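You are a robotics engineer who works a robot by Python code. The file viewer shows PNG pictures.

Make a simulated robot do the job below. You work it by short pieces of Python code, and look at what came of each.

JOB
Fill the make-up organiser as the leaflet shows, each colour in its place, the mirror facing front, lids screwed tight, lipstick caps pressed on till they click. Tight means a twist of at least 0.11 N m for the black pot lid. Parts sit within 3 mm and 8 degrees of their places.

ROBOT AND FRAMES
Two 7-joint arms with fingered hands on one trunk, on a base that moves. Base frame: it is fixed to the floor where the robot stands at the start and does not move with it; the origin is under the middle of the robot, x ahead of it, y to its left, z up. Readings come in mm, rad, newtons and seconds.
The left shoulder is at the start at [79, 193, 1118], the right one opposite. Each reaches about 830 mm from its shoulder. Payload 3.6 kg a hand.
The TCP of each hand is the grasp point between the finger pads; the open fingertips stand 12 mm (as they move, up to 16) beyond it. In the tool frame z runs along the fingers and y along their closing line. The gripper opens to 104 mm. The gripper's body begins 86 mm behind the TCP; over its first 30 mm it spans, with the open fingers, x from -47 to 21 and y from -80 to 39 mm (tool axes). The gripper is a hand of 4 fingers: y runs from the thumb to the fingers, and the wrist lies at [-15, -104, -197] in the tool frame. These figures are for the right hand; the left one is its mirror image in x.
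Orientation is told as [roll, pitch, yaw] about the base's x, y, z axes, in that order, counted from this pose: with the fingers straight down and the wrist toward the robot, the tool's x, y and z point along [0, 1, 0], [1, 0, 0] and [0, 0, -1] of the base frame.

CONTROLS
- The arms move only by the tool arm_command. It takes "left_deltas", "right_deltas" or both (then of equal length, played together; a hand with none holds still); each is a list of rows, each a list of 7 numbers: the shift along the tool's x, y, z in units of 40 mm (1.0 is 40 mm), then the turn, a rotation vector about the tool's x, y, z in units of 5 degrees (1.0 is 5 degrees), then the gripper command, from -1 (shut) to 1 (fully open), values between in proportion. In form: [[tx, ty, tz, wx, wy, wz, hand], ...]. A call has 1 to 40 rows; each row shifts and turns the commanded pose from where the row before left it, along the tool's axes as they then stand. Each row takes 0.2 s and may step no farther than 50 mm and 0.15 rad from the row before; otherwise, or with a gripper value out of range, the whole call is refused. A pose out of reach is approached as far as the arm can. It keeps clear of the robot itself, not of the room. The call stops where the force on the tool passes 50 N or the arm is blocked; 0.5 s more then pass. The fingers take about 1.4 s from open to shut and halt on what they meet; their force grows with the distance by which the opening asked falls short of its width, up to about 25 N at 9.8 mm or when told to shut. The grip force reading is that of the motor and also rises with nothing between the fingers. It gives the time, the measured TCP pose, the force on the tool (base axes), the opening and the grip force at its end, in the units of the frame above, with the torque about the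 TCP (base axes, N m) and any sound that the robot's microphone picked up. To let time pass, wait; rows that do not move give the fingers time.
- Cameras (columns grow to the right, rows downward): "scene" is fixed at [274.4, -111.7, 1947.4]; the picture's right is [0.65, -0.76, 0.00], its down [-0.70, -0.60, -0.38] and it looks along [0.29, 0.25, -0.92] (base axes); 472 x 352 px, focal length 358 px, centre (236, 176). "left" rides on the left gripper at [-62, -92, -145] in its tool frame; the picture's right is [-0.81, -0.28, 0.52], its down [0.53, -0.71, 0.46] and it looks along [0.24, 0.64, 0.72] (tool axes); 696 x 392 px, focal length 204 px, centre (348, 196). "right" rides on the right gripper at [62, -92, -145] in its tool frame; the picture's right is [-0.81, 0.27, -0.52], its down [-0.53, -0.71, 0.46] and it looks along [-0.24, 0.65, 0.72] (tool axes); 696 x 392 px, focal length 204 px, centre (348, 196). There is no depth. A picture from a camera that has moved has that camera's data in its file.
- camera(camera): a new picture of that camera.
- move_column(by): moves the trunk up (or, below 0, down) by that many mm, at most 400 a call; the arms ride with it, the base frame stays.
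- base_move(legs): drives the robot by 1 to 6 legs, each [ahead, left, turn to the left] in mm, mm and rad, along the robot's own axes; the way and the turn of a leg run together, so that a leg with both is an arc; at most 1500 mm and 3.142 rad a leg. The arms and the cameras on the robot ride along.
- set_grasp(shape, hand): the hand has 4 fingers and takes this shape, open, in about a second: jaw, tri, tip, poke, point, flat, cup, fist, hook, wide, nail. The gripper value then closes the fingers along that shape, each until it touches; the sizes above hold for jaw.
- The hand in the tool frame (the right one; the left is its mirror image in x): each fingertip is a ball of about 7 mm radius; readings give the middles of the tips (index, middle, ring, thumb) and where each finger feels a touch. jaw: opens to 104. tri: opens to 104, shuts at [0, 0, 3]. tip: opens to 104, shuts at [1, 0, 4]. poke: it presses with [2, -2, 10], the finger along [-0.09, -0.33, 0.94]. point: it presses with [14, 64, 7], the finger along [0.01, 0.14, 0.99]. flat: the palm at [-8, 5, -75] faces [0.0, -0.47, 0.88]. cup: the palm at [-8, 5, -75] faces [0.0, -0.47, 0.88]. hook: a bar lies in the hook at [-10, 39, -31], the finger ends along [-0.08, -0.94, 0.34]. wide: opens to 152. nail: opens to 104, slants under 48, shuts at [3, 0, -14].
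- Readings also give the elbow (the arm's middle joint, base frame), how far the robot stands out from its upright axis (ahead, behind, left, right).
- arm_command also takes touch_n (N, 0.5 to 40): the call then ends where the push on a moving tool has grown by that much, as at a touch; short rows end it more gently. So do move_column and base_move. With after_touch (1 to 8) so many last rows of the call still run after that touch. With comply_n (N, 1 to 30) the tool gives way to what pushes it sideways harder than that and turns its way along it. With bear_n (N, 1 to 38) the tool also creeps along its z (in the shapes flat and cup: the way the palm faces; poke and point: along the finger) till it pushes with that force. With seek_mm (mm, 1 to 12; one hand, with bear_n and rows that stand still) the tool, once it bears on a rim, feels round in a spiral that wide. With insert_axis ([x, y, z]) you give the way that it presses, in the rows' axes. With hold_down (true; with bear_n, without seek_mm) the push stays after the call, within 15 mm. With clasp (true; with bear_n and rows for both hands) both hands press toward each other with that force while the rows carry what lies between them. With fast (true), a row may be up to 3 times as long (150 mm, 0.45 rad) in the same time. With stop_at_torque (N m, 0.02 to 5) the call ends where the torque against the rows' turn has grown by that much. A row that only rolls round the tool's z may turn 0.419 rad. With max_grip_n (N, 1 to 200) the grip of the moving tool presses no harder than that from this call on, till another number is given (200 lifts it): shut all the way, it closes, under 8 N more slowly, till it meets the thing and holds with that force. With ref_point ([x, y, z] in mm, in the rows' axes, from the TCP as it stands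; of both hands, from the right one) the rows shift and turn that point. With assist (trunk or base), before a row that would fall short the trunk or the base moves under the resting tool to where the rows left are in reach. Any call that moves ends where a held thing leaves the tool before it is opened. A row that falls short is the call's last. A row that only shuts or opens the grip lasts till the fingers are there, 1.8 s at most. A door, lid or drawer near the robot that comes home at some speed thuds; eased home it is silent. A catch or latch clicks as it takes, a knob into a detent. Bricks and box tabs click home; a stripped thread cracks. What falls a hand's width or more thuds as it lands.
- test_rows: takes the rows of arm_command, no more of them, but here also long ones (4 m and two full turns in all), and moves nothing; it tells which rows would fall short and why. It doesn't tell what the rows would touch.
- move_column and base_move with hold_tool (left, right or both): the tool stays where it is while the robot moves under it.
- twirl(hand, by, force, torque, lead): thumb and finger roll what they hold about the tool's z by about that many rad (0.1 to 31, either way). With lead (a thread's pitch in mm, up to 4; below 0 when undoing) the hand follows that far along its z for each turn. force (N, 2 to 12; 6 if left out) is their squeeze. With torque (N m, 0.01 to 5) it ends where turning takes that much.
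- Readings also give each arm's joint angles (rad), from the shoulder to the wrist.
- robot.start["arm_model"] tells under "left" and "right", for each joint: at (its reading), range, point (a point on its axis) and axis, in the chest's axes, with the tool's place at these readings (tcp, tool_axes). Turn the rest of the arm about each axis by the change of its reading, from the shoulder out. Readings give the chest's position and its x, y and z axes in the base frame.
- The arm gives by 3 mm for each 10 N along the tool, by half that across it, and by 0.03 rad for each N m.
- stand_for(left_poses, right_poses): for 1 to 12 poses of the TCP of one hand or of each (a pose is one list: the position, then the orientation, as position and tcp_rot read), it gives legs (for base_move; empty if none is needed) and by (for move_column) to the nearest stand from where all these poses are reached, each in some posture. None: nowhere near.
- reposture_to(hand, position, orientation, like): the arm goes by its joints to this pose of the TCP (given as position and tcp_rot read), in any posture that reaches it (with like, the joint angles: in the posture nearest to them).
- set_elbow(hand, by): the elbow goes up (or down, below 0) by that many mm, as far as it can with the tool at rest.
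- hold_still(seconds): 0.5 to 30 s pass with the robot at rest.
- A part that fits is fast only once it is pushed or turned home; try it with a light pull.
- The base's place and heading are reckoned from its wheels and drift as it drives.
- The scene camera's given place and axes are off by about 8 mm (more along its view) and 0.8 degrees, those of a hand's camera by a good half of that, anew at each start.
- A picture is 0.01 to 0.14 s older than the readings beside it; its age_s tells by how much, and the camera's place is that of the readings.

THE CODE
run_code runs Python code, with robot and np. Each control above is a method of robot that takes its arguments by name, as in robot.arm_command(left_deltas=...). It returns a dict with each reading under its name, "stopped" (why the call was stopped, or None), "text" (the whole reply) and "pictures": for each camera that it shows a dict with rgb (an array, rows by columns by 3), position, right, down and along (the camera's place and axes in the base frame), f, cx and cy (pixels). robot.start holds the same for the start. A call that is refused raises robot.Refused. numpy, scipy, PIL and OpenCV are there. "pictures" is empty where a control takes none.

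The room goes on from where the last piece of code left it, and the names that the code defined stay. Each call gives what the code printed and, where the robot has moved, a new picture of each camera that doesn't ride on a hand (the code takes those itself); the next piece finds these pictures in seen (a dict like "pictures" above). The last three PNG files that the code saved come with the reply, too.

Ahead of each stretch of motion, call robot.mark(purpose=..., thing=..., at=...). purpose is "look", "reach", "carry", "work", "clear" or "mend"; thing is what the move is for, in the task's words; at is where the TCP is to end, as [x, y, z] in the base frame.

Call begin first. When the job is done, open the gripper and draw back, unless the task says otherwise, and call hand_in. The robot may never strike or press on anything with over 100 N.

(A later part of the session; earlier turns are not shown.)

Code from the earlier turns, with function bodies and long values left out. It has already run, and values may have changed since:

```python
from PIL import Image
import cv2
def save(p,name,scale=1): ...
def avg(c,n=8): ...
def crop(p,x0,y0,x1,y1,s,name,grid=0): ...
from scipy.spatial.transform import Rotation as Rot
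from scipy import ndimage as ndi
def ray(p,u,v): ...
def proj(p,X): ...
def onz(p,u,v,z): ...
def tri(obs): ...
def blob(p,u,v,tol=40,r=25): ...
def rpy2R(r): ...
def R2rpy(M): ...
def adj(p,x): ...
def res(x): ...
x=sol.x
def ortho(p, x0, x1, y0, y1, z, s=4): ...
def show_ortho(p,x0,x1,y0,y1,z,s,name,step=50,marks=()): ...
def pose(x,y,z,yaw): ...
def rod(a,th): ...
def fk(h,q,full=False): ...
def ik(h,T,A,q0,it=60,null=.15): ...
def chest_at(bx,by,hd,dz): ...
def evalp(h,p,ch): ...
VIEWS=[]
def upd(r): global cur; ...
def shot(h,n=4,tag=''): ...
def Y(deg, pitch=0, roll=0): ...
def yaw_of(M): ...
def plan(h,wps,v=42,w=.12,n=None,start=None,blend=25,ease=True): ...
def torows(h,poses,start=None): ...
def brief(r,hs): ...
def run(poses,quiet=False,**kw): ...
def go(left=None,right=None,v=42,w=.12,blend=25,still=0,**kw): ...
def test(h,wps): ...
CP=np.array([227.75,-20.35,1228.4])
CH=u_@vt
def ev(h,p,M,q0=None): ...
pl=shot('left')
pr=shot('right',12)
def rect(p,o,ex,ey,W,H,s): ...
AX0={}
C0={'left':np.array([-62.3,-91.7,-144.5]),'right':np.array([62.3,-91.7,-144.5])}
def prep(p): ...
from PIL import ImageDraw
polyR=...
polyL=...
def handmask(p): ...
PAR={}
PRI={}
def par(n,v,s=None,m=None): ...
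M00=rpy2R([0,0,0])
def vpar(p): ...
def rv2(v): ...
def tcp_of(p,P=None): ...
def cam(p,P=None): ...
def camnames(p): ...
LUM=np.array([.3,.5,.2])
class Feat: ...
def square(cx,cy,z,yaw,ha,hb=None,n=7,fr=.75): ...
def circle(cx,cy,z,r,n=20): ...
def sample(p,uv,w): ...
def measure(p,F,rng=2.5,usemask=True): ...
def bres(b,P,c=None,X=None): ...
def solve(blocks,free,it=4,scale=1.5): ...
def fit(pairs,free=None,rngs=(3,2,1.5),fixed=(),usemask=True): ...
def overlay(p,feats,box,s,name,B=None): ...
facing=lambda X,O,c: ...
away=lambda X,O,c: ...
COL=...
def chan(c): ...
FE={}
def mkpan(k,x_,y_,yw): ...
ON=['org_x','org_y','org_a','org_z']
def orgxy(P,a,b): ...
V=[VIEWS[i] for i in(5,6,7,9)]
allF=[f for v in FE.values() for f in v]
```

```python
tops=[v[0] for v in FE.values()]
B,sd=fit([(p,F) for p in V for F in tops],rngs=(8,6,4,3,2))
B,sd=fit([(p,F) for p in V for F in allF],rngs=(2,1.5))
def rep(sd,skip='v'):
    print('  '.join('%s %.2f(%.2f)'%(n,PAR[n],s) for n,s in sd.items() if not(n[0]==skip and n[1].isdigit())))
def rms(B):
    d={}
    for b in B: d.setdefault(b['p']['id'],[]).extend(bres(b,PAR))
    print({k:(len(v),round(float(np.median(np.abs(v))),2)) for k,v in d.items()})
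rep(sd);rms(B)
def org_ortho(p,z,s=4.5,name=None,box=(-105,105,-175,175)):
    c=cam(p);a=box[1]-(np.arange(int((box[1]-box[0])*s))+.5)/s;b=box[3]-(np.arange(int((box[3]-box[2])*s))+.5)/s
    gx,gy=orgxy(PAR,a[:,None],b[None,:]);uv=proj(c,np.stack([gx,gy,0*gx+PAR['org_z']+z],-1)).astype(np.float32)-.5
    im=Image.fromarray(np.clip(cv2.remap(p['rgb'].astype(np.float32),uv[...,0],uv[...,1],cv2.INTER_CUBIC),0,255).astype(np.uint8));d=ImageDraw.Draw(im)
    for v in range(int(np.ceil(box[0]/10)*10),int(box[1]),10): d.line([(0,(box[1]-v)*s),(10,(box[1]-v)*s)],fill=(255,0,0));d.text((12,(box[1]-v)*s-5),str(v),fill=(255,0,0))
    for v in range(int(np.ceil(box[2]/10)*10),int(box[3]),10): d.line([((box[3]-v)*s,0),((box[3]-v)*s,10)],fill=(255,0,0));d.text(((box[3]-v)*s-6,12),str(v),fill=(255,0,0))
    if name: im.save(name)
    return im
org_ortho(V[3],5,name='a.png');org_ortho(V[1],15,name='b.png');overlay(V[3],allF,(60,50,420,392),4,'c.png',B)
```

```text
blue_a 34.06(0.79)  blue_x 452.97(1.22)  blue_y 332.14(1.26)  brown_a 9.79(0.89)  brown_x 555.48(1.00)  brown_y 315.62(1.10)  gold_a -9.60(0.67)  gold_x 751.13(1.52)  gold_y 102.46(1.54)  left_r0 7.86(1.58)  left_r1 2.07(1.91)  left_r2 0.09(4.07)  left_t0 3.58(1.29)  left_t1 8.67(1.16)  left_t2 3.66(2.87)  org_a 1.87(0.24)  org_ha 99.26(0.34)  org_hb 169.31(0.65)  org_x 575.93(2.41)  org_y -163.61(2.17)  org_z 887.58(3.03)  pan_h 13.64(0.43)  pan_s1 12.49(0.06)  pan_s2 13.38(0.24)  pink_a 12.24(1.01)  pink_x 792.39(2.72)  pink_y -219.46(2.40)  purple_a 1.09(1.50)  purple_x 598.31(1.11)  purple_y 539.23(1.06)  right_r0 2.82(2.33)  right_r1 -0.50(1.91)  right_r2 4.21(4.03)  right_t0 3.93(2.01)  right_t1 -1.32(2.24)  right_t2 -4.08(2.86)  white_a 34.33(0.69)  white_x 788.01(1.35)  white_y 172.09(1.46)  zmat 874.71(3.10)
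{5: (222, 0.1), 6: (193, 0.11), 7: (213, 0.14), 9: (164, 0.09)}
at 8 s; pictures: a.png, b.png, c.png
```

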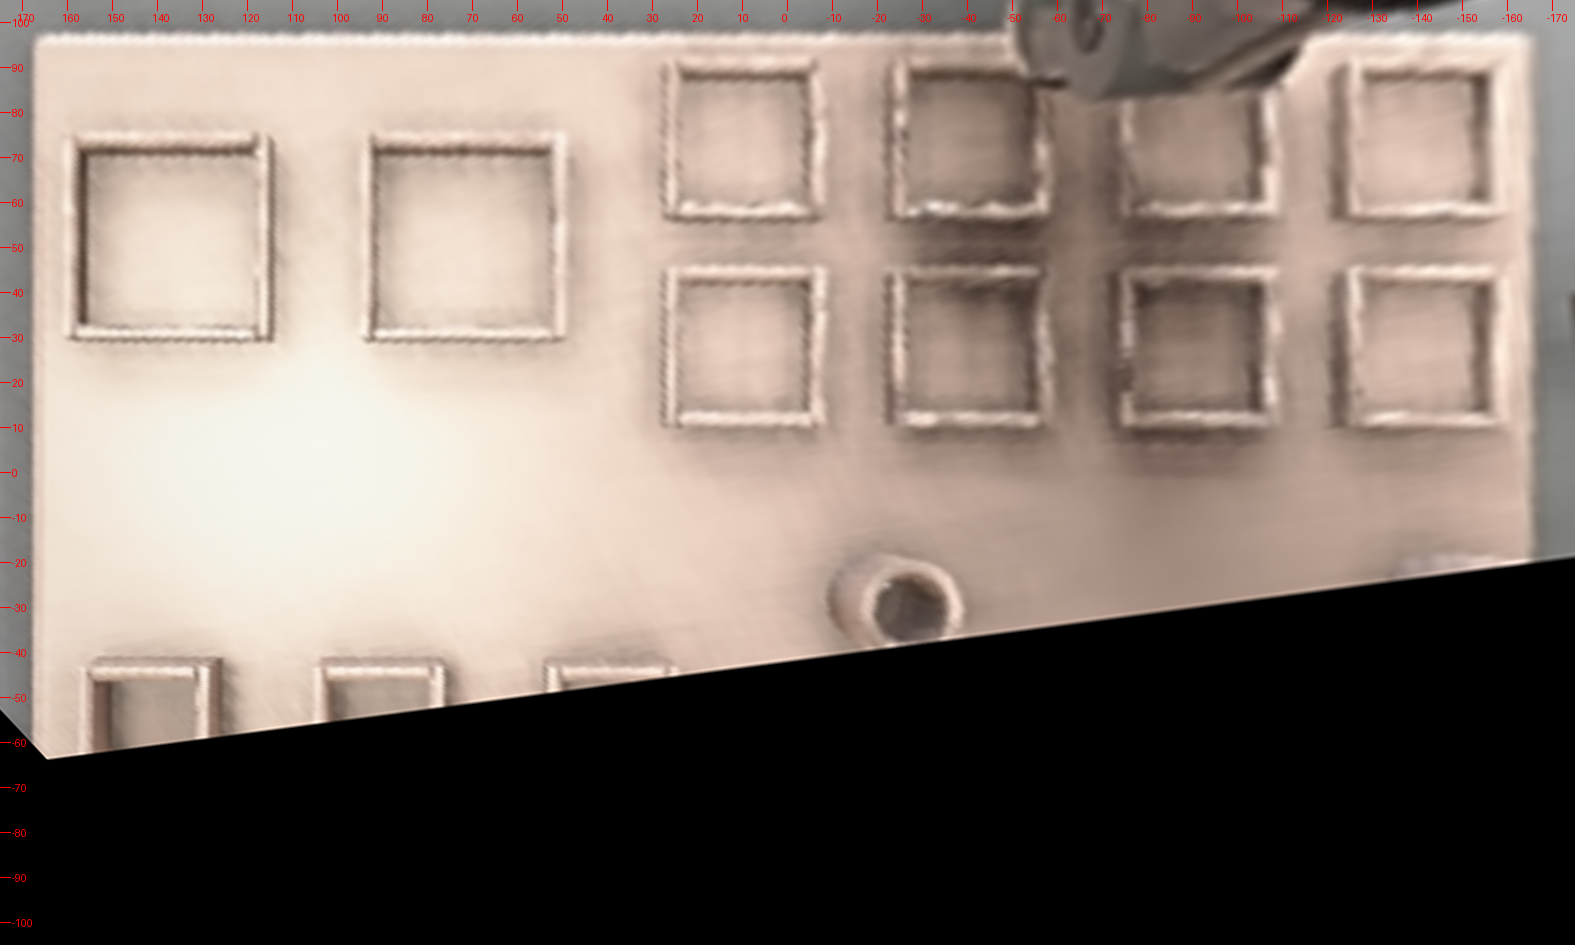

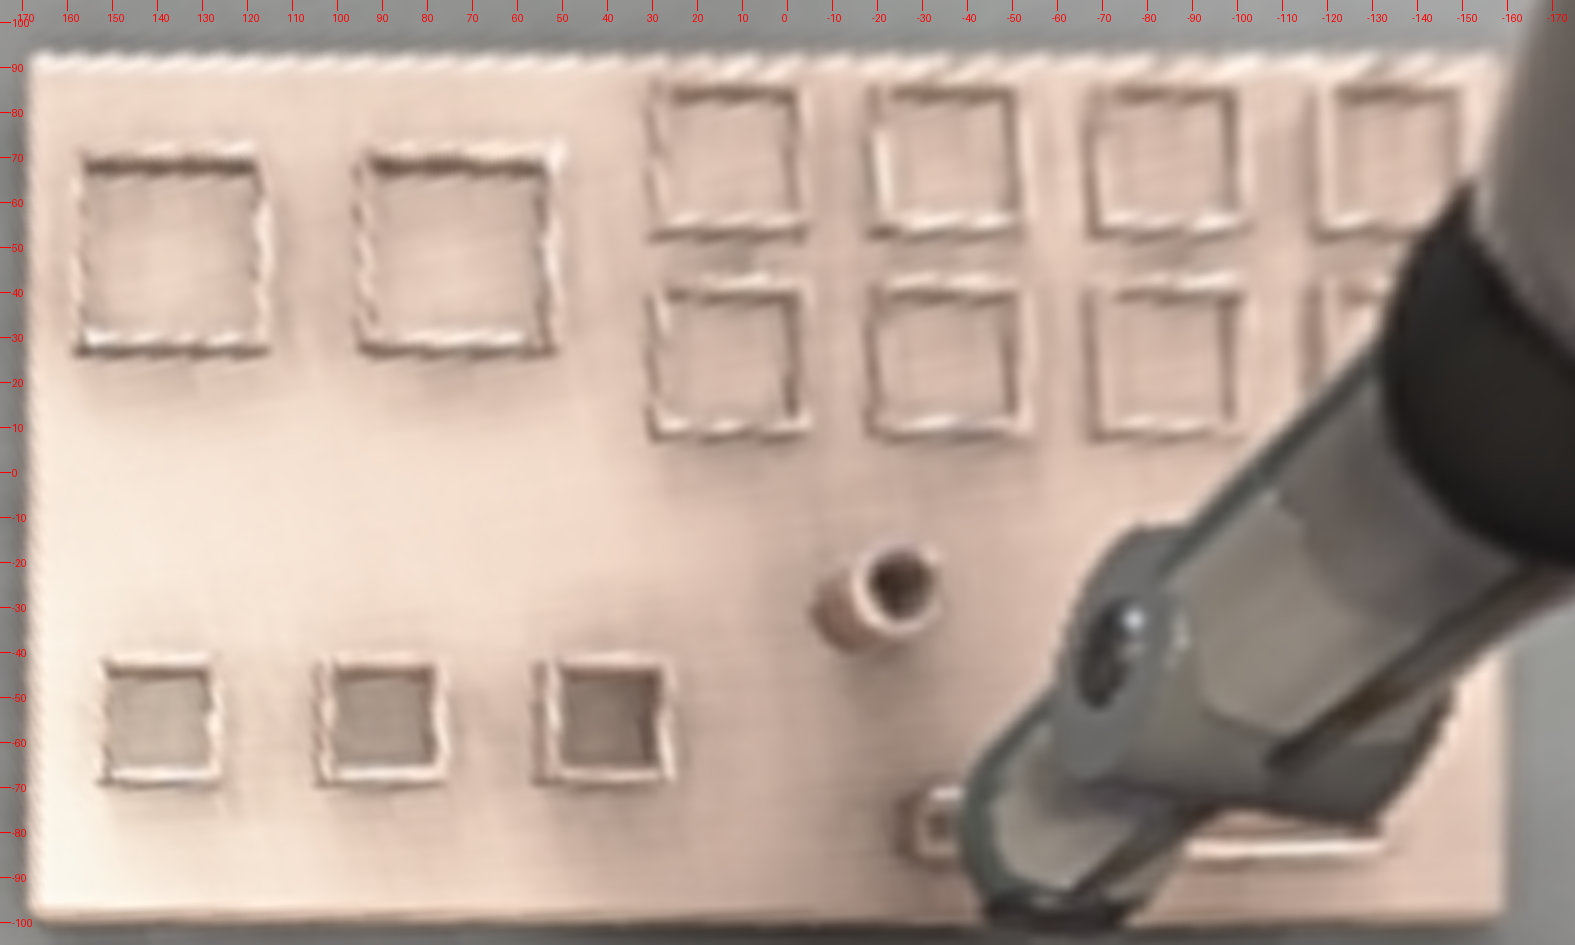

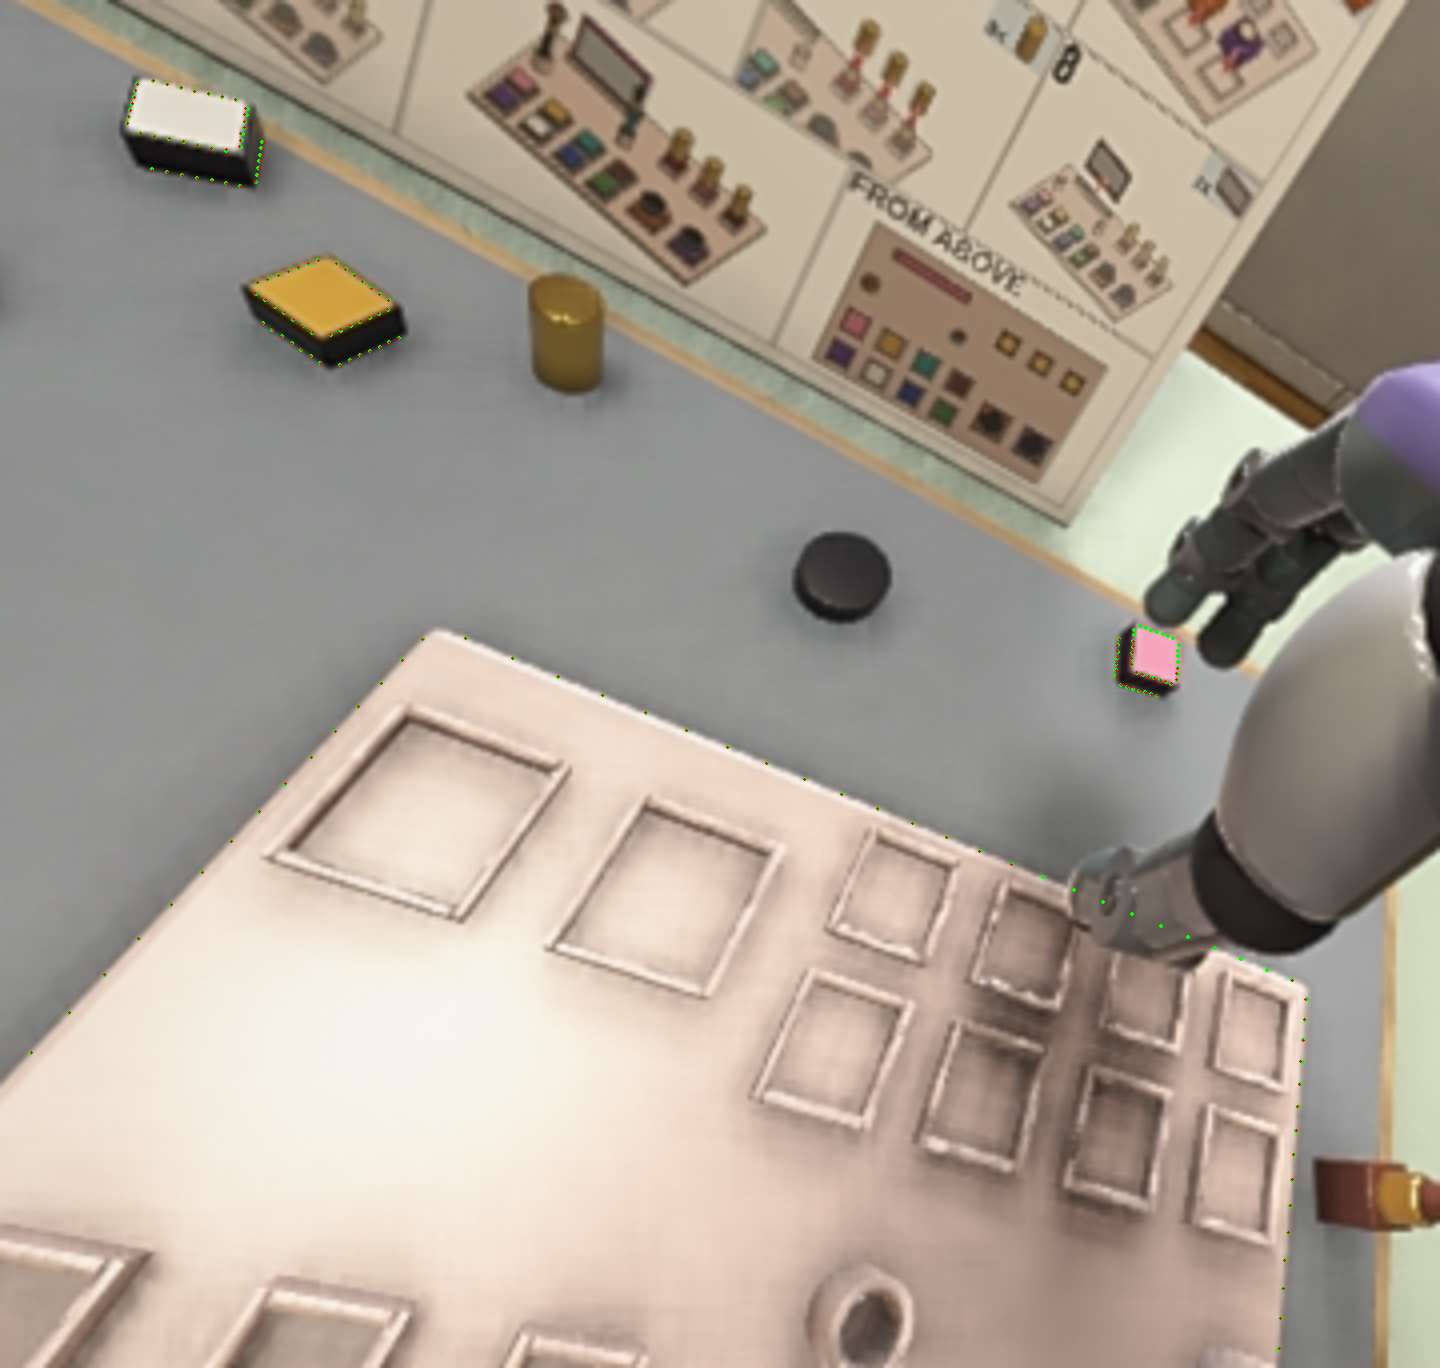

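```python
for n,v in dict(pk_a=28.5,pk_da=45.2,pk_b=9,pk_db=50,pk_r=16.3,pk_h=5,pt_a=52,pt_b=137,pt_db=65.5,pt_r=21.3,pt_h=7,ls_a=-55.5,ls_b=140,ls_db=50,ls_r=12.7,ls_h=15,tb_a=-30,tb_b0=-21,tb_b1=-146,tb_r=9,tb_h=24,sl_a=-78.5,sl_b=-86,sl_ra=6.3,sl_rb=53,sl_h=12).items(): par(n,v,5)
PK={'brown':(0,0),'teal':(0,1),'gold':(0,2),'pink':(0,3),'green':(1,0),'blue':(1,1),'white':(1,2),'purple':(1,3)}
def place_ab(P,k):
    if k in PK: i,j=PK[k];return P['pk_a']+i*P['pk_da'],P['pk_b']-j*P['pk_db']
    if k in('ppot','opot'): return P['pt_a'],P['pt_b']-(k=='opot')*P['pt_db']
    if k in('lbrown','lpink','lred'): return P['ls_a'],P['ls_b']-('lbrown','lpink','lred').index(k)*P['ls_db']
    if k=='brT': return P['tb_a'],P['tb_b0']
    if k=='brK': return P['tb_a'],P['tb_b1']
    if k=='mirror': return P['sl_a'],P['sl_b']
def place_xy(k,P=None): P=P or PAR;return np.array(orgxy(P,*place_ab(P,k)))
RIM={}
def mkrim(k,pre,extra):
    RIM[k]=Feat('rim_'+k,ON+[pre+e for e in extra],lambda P:square(*place_xy(k,P),P['org_z']+P[pre+'h'],P['org_a'],P[pre+'r'],None,6,.7),kind='ridge',minc=5,sig=.45)
for k in PK: mkrim(k,'pk_',['a','da','b','db','r','h'])
for k in('ppot','opot'): mkrim(k,'pt_',['a','b','db','r','h'])
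for k in('lbrown','lpink','lred'): mkrim(k,'ls_',['a','b','db','r','h'])
RIM['brT']=Feat('rim_brT',ON+['tb_a','tb_b0','tb_r','tb_h'],lambda P:circle(*place_xy('brT',P),P['org_z']+P['tb_h'],P['tb_r']),kind='ridge',minc=5,sig=.5)
RIM['brK']=Feat('rim_brK',ON+['tb_a','tb_b1','tb_r','tb_h'],lambda P:circle(*place_xy('brK',P),P['org_z']+P['tb_h'],P['tb_r']),kind='ridge',minc=5,sig=.5)
RIM['mirror']=Feat('rim_mirror',ON+['sl_a','sl_b','sl_ra','sl_rb','sl_h'],lambda P:square(*place_xy('mirror',P),P['org_z']+P['sl_h'],P['org_a'],P['sl_ra'],P['sl_rb'],10,.8),kind='ridge',minc=5,sig=.5)
allF=[f for v in FE.values() for f in v]+list(RIM.values())
B,sd=fit([(p,F) for p in V for F in allF],rngs=(1.5,1.2,1))
rep(sd);rms(B)
def tipover(p,s=12):
    c=cam(p);T,M=tcp_of(p);X=T+p['tips']@M.T;uv=proj(c,X);out=[]
    for k in((0,1),(3,)):
        m=uv[list(k)].mean(0);x0,y0=int(m[0]-25),int(m[1]-25)
        im=Image.fromarray(np.clip(p['rgb']*1.5,0,255).astype(np.uint8)).crop((x0,y0,x0+50,y0+50)).resize((50*s,50*s),Image.BICUBIC);d=ImageDraw.Draw(im)
        for i in k:
            v=X[i]-c['position'];v/=np.linalg.norm(v);e1=np.cross(v,[1,0,0]);e1/=np.linalg.norm(e1);e2=np.cross(v,e1);a=np.linspace(0,6.3,40)[:,None]
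            d.line([tuple(q) for q in(proj(c,X[i]+7*(np.cos(a)*e1+np.sin(a)*e2))-[x0,y0])*s],fill=(0,255,0))
        out.append(np.array(im))
    return np.vstack(out)
Image.fromarray(np.hstack([tipover(p,8) for p in V])).save('a.png')
overlay(V[2],allF,(365,0,485,150),8,'b.png',B);overlay(V[3],allF,(60,190,420,392),4.4,'c.png',B)
```

```text
blue_a 33.94(0.78)  blue_x 452.80(1.08)  blue_y 331.78(1.17)  brown_a 9.76(0.88)  brown_x 555.56(0.91)  brown_y 315.03(0.99)  gold_a -9.69(0.67)  gold_x 751.15(1.46)  gold_y 101.18(1.36)  left_r0 8.18(1.26)  left_r1 0.45(1.39)  left_r2 1.79(3.97)  left_t0 3.90(1.04)  left_t1 9.10(1.05)  left_t2 3.73(2.82)  ls_a -54.62(0.23)  ls_b 140.01(0.48)  ls_db 50.01(0.19)  ls_h 17.66(0.37)  ls_r 12.82(0.07)  org_a 1.81(0.23)  org_ha 99.59(0.30)  org_hb 169.65(0.52)  org_x 575.27(2.36)  org_y -165.29(1.88)  org_z 886.83(2.99)  pan_h 13.61(0.42)  pan_s1 12.51(0.05)  pan_s2 13.45(0.24)  pink_a 12.13(1.01)  pink_x 792.05(2.62)  pink_y -221.29(2.10)  pk_a 28.45(0.21)  pk_b 10.09(0.31)  pk_da 45.93(0.17)  pk_db 49.90(0.17)  pk_h 8.97(0.42)  pk_r 16.04(0.06)  pt_a 52.10(0.25)  pt_b 136.98(0.47)  pt_db 64.99(0.27)  pt_h 10.84(0.40)  pt_r 21.20(0.09)  purple_a 1.01(1.50)  purple_x 598.71(1.04)  purple_y 538.64(0.97)  right_r0 5.44(1.72)  right_r1 1.09(1.47)  right_r2 4.73(3.95)  right_t0 1.75(1.73)  right_t1 -0.69(2.13)  right_t2 -4.26(2.82)  sl_a -77.71(0.48)  sl_b -81.58(1.56)  sl_h 15.69(1.15)  sl_ra 6.04(0.38)  sl_rb 51.90(0.80)  tb_a -27.57(0.27)  tb_b0 -20.79(0.40)  tb_b1 -146.42(1.50)  tb_h 26.63(0.62)  tb_r 8.86(0.13)  white_a 34.25(0.68)  white_x 788.14(1.28)  white_y 170.94(1.32)  zmat 873.98(3.04)
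{5: (461, 0.12), 6: (482, 0.12), 7: (584, 0.15), 9: (417, 0.14)}
at 8 s; pictures: a.png, b.png, c.png
```

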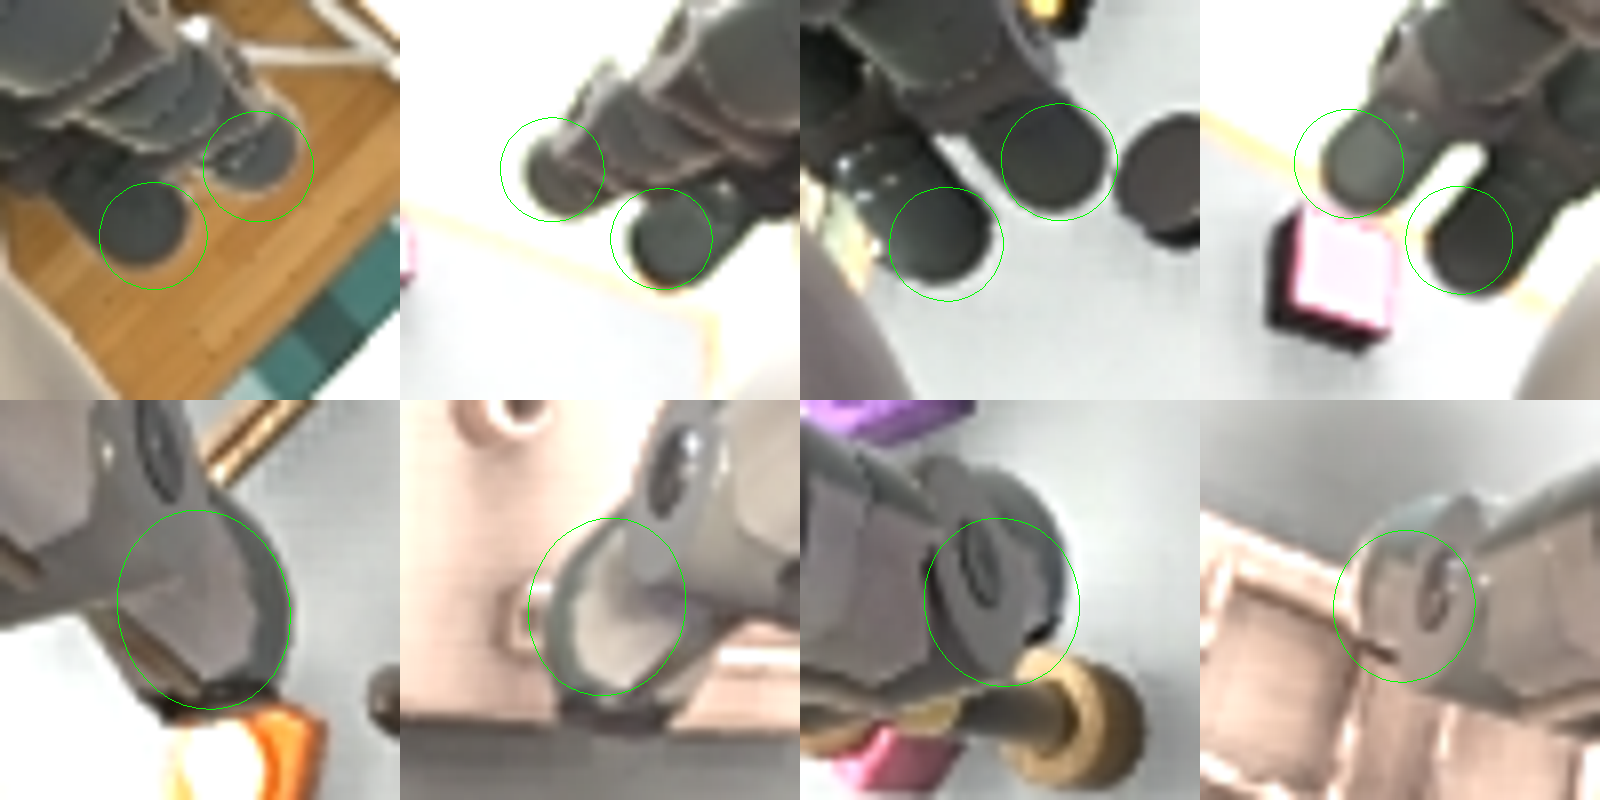

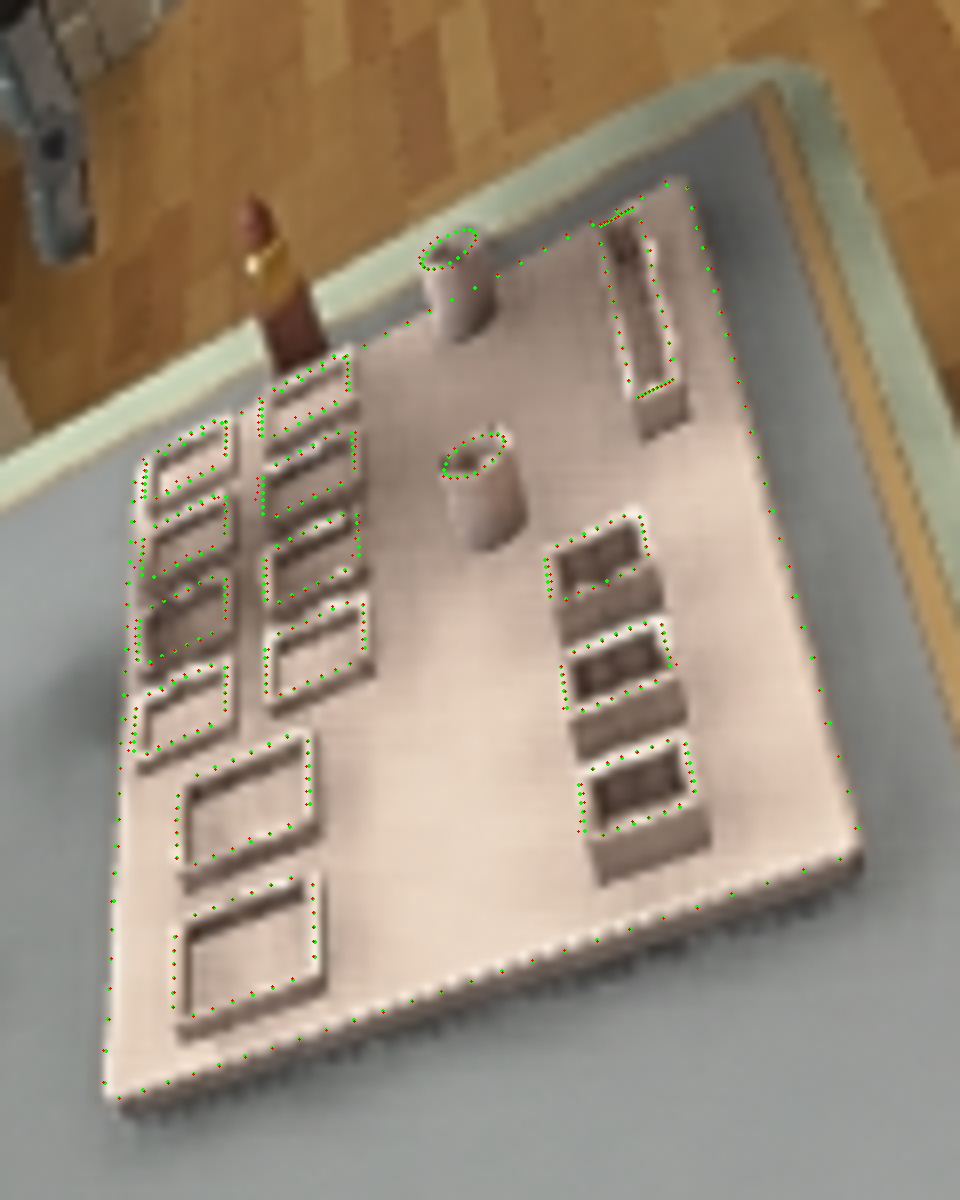

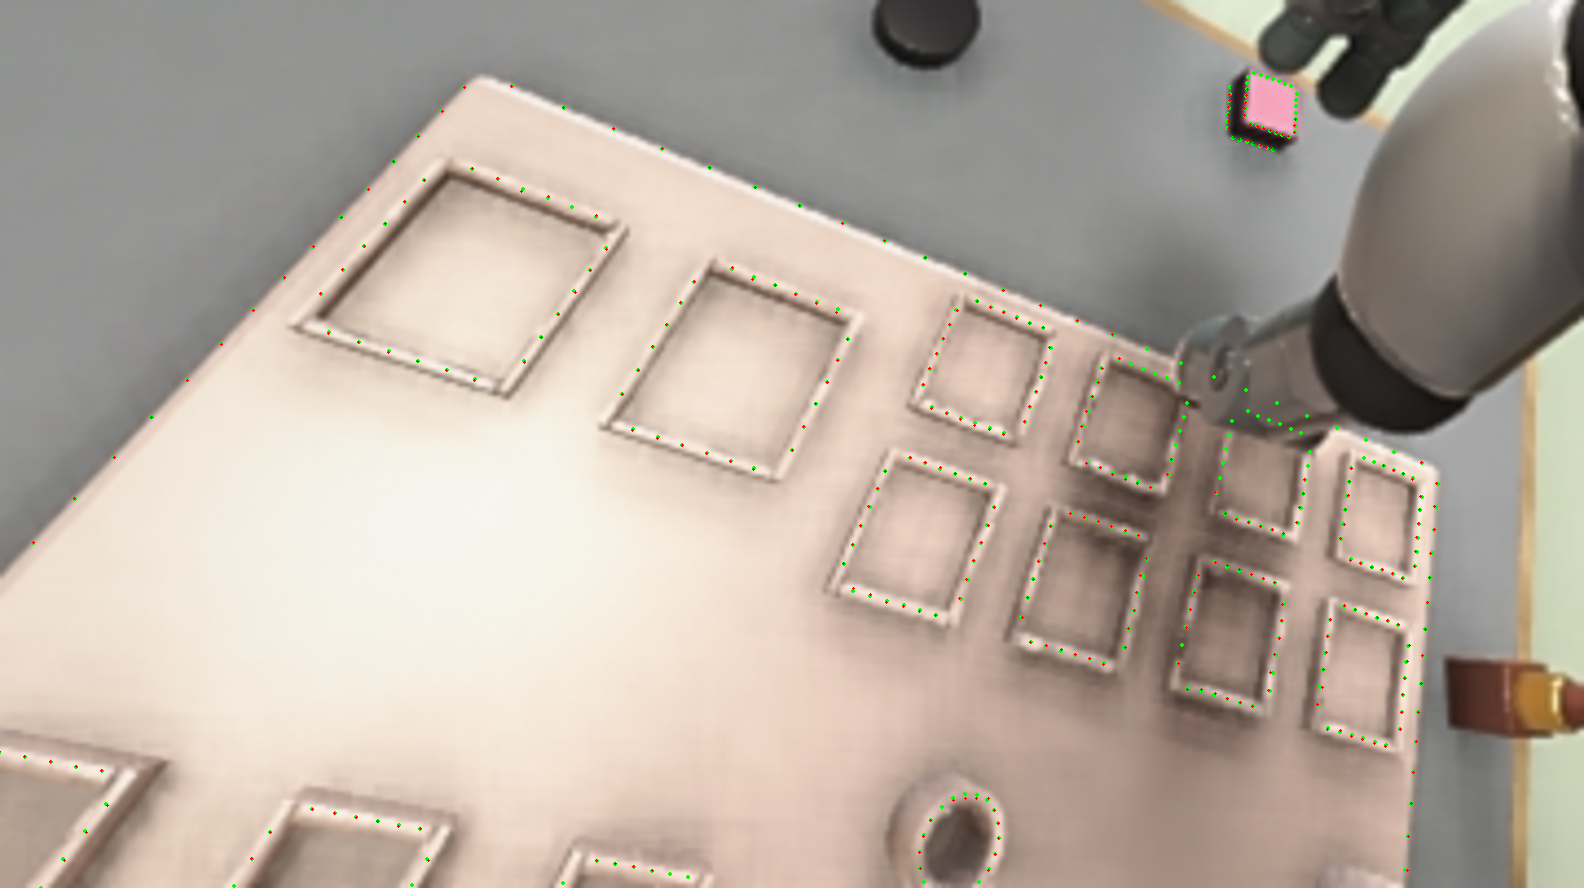

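```python
def handmask(p):
    if 'mask' in p: return p['mask']
    h=p['h'];im=Image.new('L',(696,392),0);d=ImageDraw.Draw(im)
    d.polygon(polyL if h=='left' else polyR,fill=255)
    c=cam(p);T,M=tcp_of(p);tp=proj(c,T+p['tips']@M.T)
    def cap(a,b,r1,r2):
        for t in np.linspace(0,1,15):
            q=np.array(a)*(1-t)+np.array(b)*t;r=r1*(1-t)+r2*t;d.ellipse([q[0]-r,q[1]-r,q[0]+r,q[1]+r],fill=255)
    sg=1 if h=='right' else -1
    kn=(402,170) if h=='right' else (296,162);th=(375,268) if h=='right' else (326,275)
    for k in(0,1):
        if p['tips'][k][2]>-30:
            mid=(tp[k]+kn)/2+np.array([-10*sg,-10])*(1-p['tips'][k][1]/60)
            cap(tp[k],mid,6.5,12);cap(mid,kn,12,16)
    cap(tp[3],th,12,22)
    p['mask']=ndi.binary_dilation(np.array(im)>0,iterations=2);return p['mask']
for p in VIEWS: p.pop('mask',None)
r=go(left=[((555.5,315,932),Y(-80.2),48)],right=[((785,-218,965),Y(10),52),((792,-221.3,932),Y(12),48)])
pl=shot('left',6);pr=shot('right',6);V+=[pl,pr]
save(pl,'l.png',2);save(pr,'r.png',2)
```

```text
t 9.7 stopped None
 left pos [556.  313.8 933. ] err [ 0.5 -1.2  1. ] rot_err [-0.09  0.16 -0.36] yaw -80.6 F [0.2, -0.7, 0.5] Tq [-0.01, -0.01, 0.01] w 47.2 gf 0.2 q [-0.19  0.85  0.85  1.99  1.69 -1.66 -1.16] elbow [ 274.  423. 1053.]
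 right pos [ 790.2 -221.5  931.3] err [-1.8 -0.2 -0.7] rot_err [0.12 0.26 0.26] yaw 12.3 F [-0.1, 0.8, -0.7] Tq [-0.03, 0.01, 0.0] w 48.1 gf 0.1 q [ 1.84  0.47 -1.64  1.34 -1.98  0.83 -2.59] elbow [ 446. -398. 1179.]
  | left joints allow a turn about the tool's z of: [2.443, -1.396]
  | right joints allow a turn about the tool's z of: [1.745, -0.175]
at 10 s; pictures: scene, l.png, r.png
```

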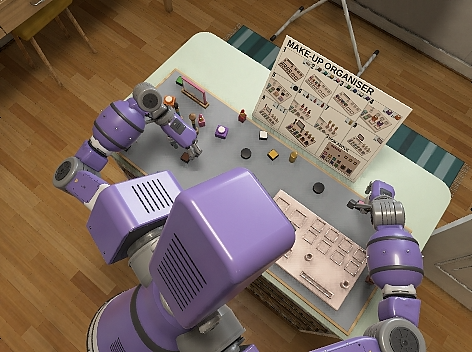

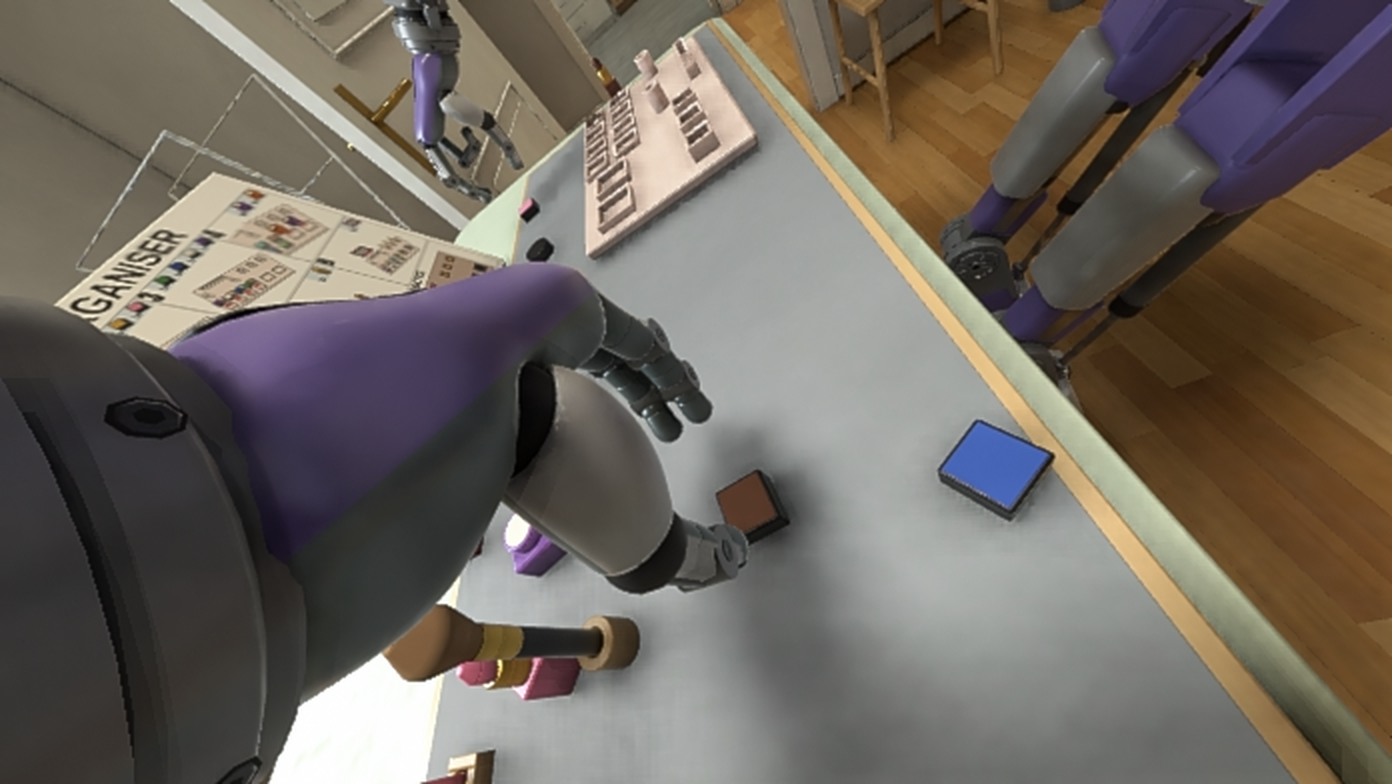

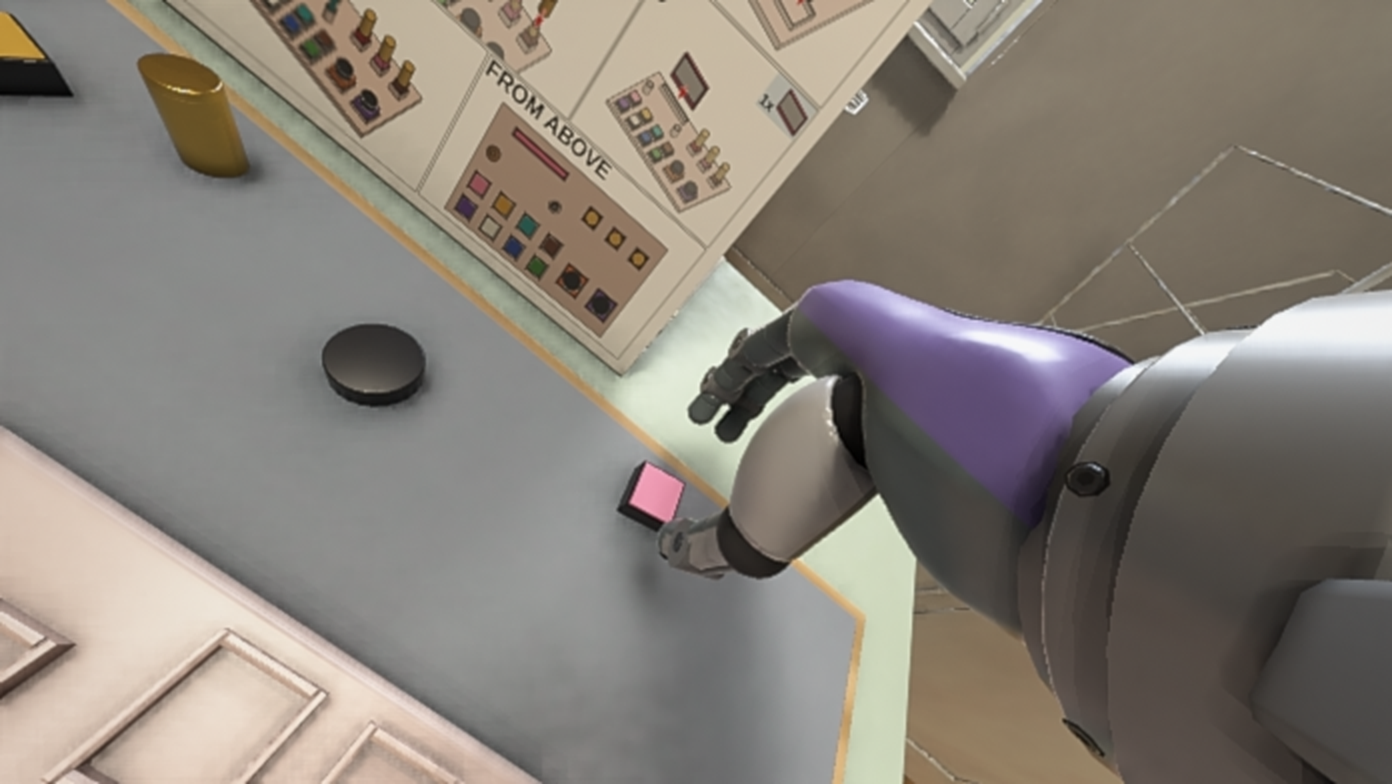

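```python
for p in(pl,pr): vpar(p);print(p['T']-p['Tf'],p['Tc']-p['Tf'],1000*Rot.from_matrix(p['Mm']@p['Mf'].T).as_rotvec(),p['tips'].tolist())
B,sd=fit([(p,F) for p in V for F in tops],rngs=(3,2))
B,sd=fit([(p,F) for p in V for F in allF],rngs=(1.5,1.2,1))
rep(sd);rms(B)
overlay(pl,allF,(340,180,540,290),8,'a.png',B);overlay(pr,allF,(290,190,390,290),10,'b.png',B)
im=overlay(pl,allF,(190,0,300,120),10,None);d=ImageDraw.Draw(im);T,M=tcp_of(pr)
for u,v in(proj(cam(pl),T+pr['tips']@M.T)-[190,0])*10: d.ellipse([u-25,v-25,u+25,v+25],outline=(255,0,0))
im.save('c.png')
```

```text
[1.77 0.01 0.85] [ 0.77  0.21 -0.2 ] [-1.75  0.35 -1.69] [[-8.4, 31.4, 3.8], [9.3, 31.3, 4.1], [24.9, -7.3, -56.4], [0.4, -31.5, 3.2]]
[-0.28 -0.62 -1.78] [ 0.89  0.56 -1.47] [-0.3   2.11  1.1 ] [[8.5, 32.1, 3.9], [-9.1, 30.5, 4.0], [-25.1, -5.9, -55.3], [1.0, -31.4, 3.4]]
blue_a 34.38(0.48)  blue_x 453.59(0.74)  blue_y 331.87(0.92)  brown_a 10.01(0.63)  brown_x 556.13(0.62)  brown_y 315.58(0.73)  gold_a -9.29(0.51)  gold_x 752.17(1.07)  gold_y 102.67(0.89)  left_r0 6.68(0.83)  left_r1 0.73(1.03)  left_r2 -2.45(3.22)  left_t0 4.39(0.73)  left_t1 8.63(0.79)  left_t2 4.23(2.81)  ls_a -54.79(0.17)  ls_b 140.25(0.34)  ls_db 50.00(0.16)  ls_h 17.95(0.27)  ls_r 12.76(0.06)  org_a 2.04(0.19)  org_ha 99.56(0.20)  org_hb 169.86(0.35)  org_x 577.85(1.83)  org_y -164.51(1.23)  org_z 886.91(2.85)  pan_h 13.65(0.33)  pan_s1 12.47(0.04)  pan_s2 13.46(0.17)  pink_a 12.66(0.63)  pink_x 794.47(2.01)  pink_y -219.79(1.32)  pk_a 28.20(0.16)  pk_b 10.28(0.25)  pk_da 46.02(0.12)  pk_db 49.93(0.11)  pk_h 9.25(0.25)  pk_r 16.05(0.05)  pt_a 51.96(0.17)  pt_b 137.15(0.34)  pt_db 64.99(0.23)  pt_h 11.10(0.27)  pt_r 21.23(0.07)  purple_a 1.25(1.49)  purple_x 598.27(0.79)  purple_y 538.87(0.72)  right_r0 5.21(1.38)  right_r1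 0.18(1.05)  right_r2 1.69(3.22)  right_t0 3.14(1.17)  right_t1 0.88(1.81)  right_t2 -4.71(2.80)  sl_a -77.75(0.34)  sl_b -81.75(1.09)  sl_h 16.08(0.63)  sl_ra 6.13(0.28)  sl_rb 51.88(0.68)  tb_a -27.36(0.22)  tb_b0 -20.19(0.32)  tb_b1 -145.90(1.24)  tb_h 27.69(0.39)  tb_r 8.94(0.12)  white_a 34.48(0.66)  white_x 788.96(0.91)  white_y 172.42(0.88)  zmat 874.52(2.87)
{5: (461, 0.12), 6: (497, 0.12), 7: (587, 0.15), 9: (432, 0.14), 10: (565, 0.18), 11: (78, 0.09)}
at 10 s; pictures: a.png, b.png, c.png
```

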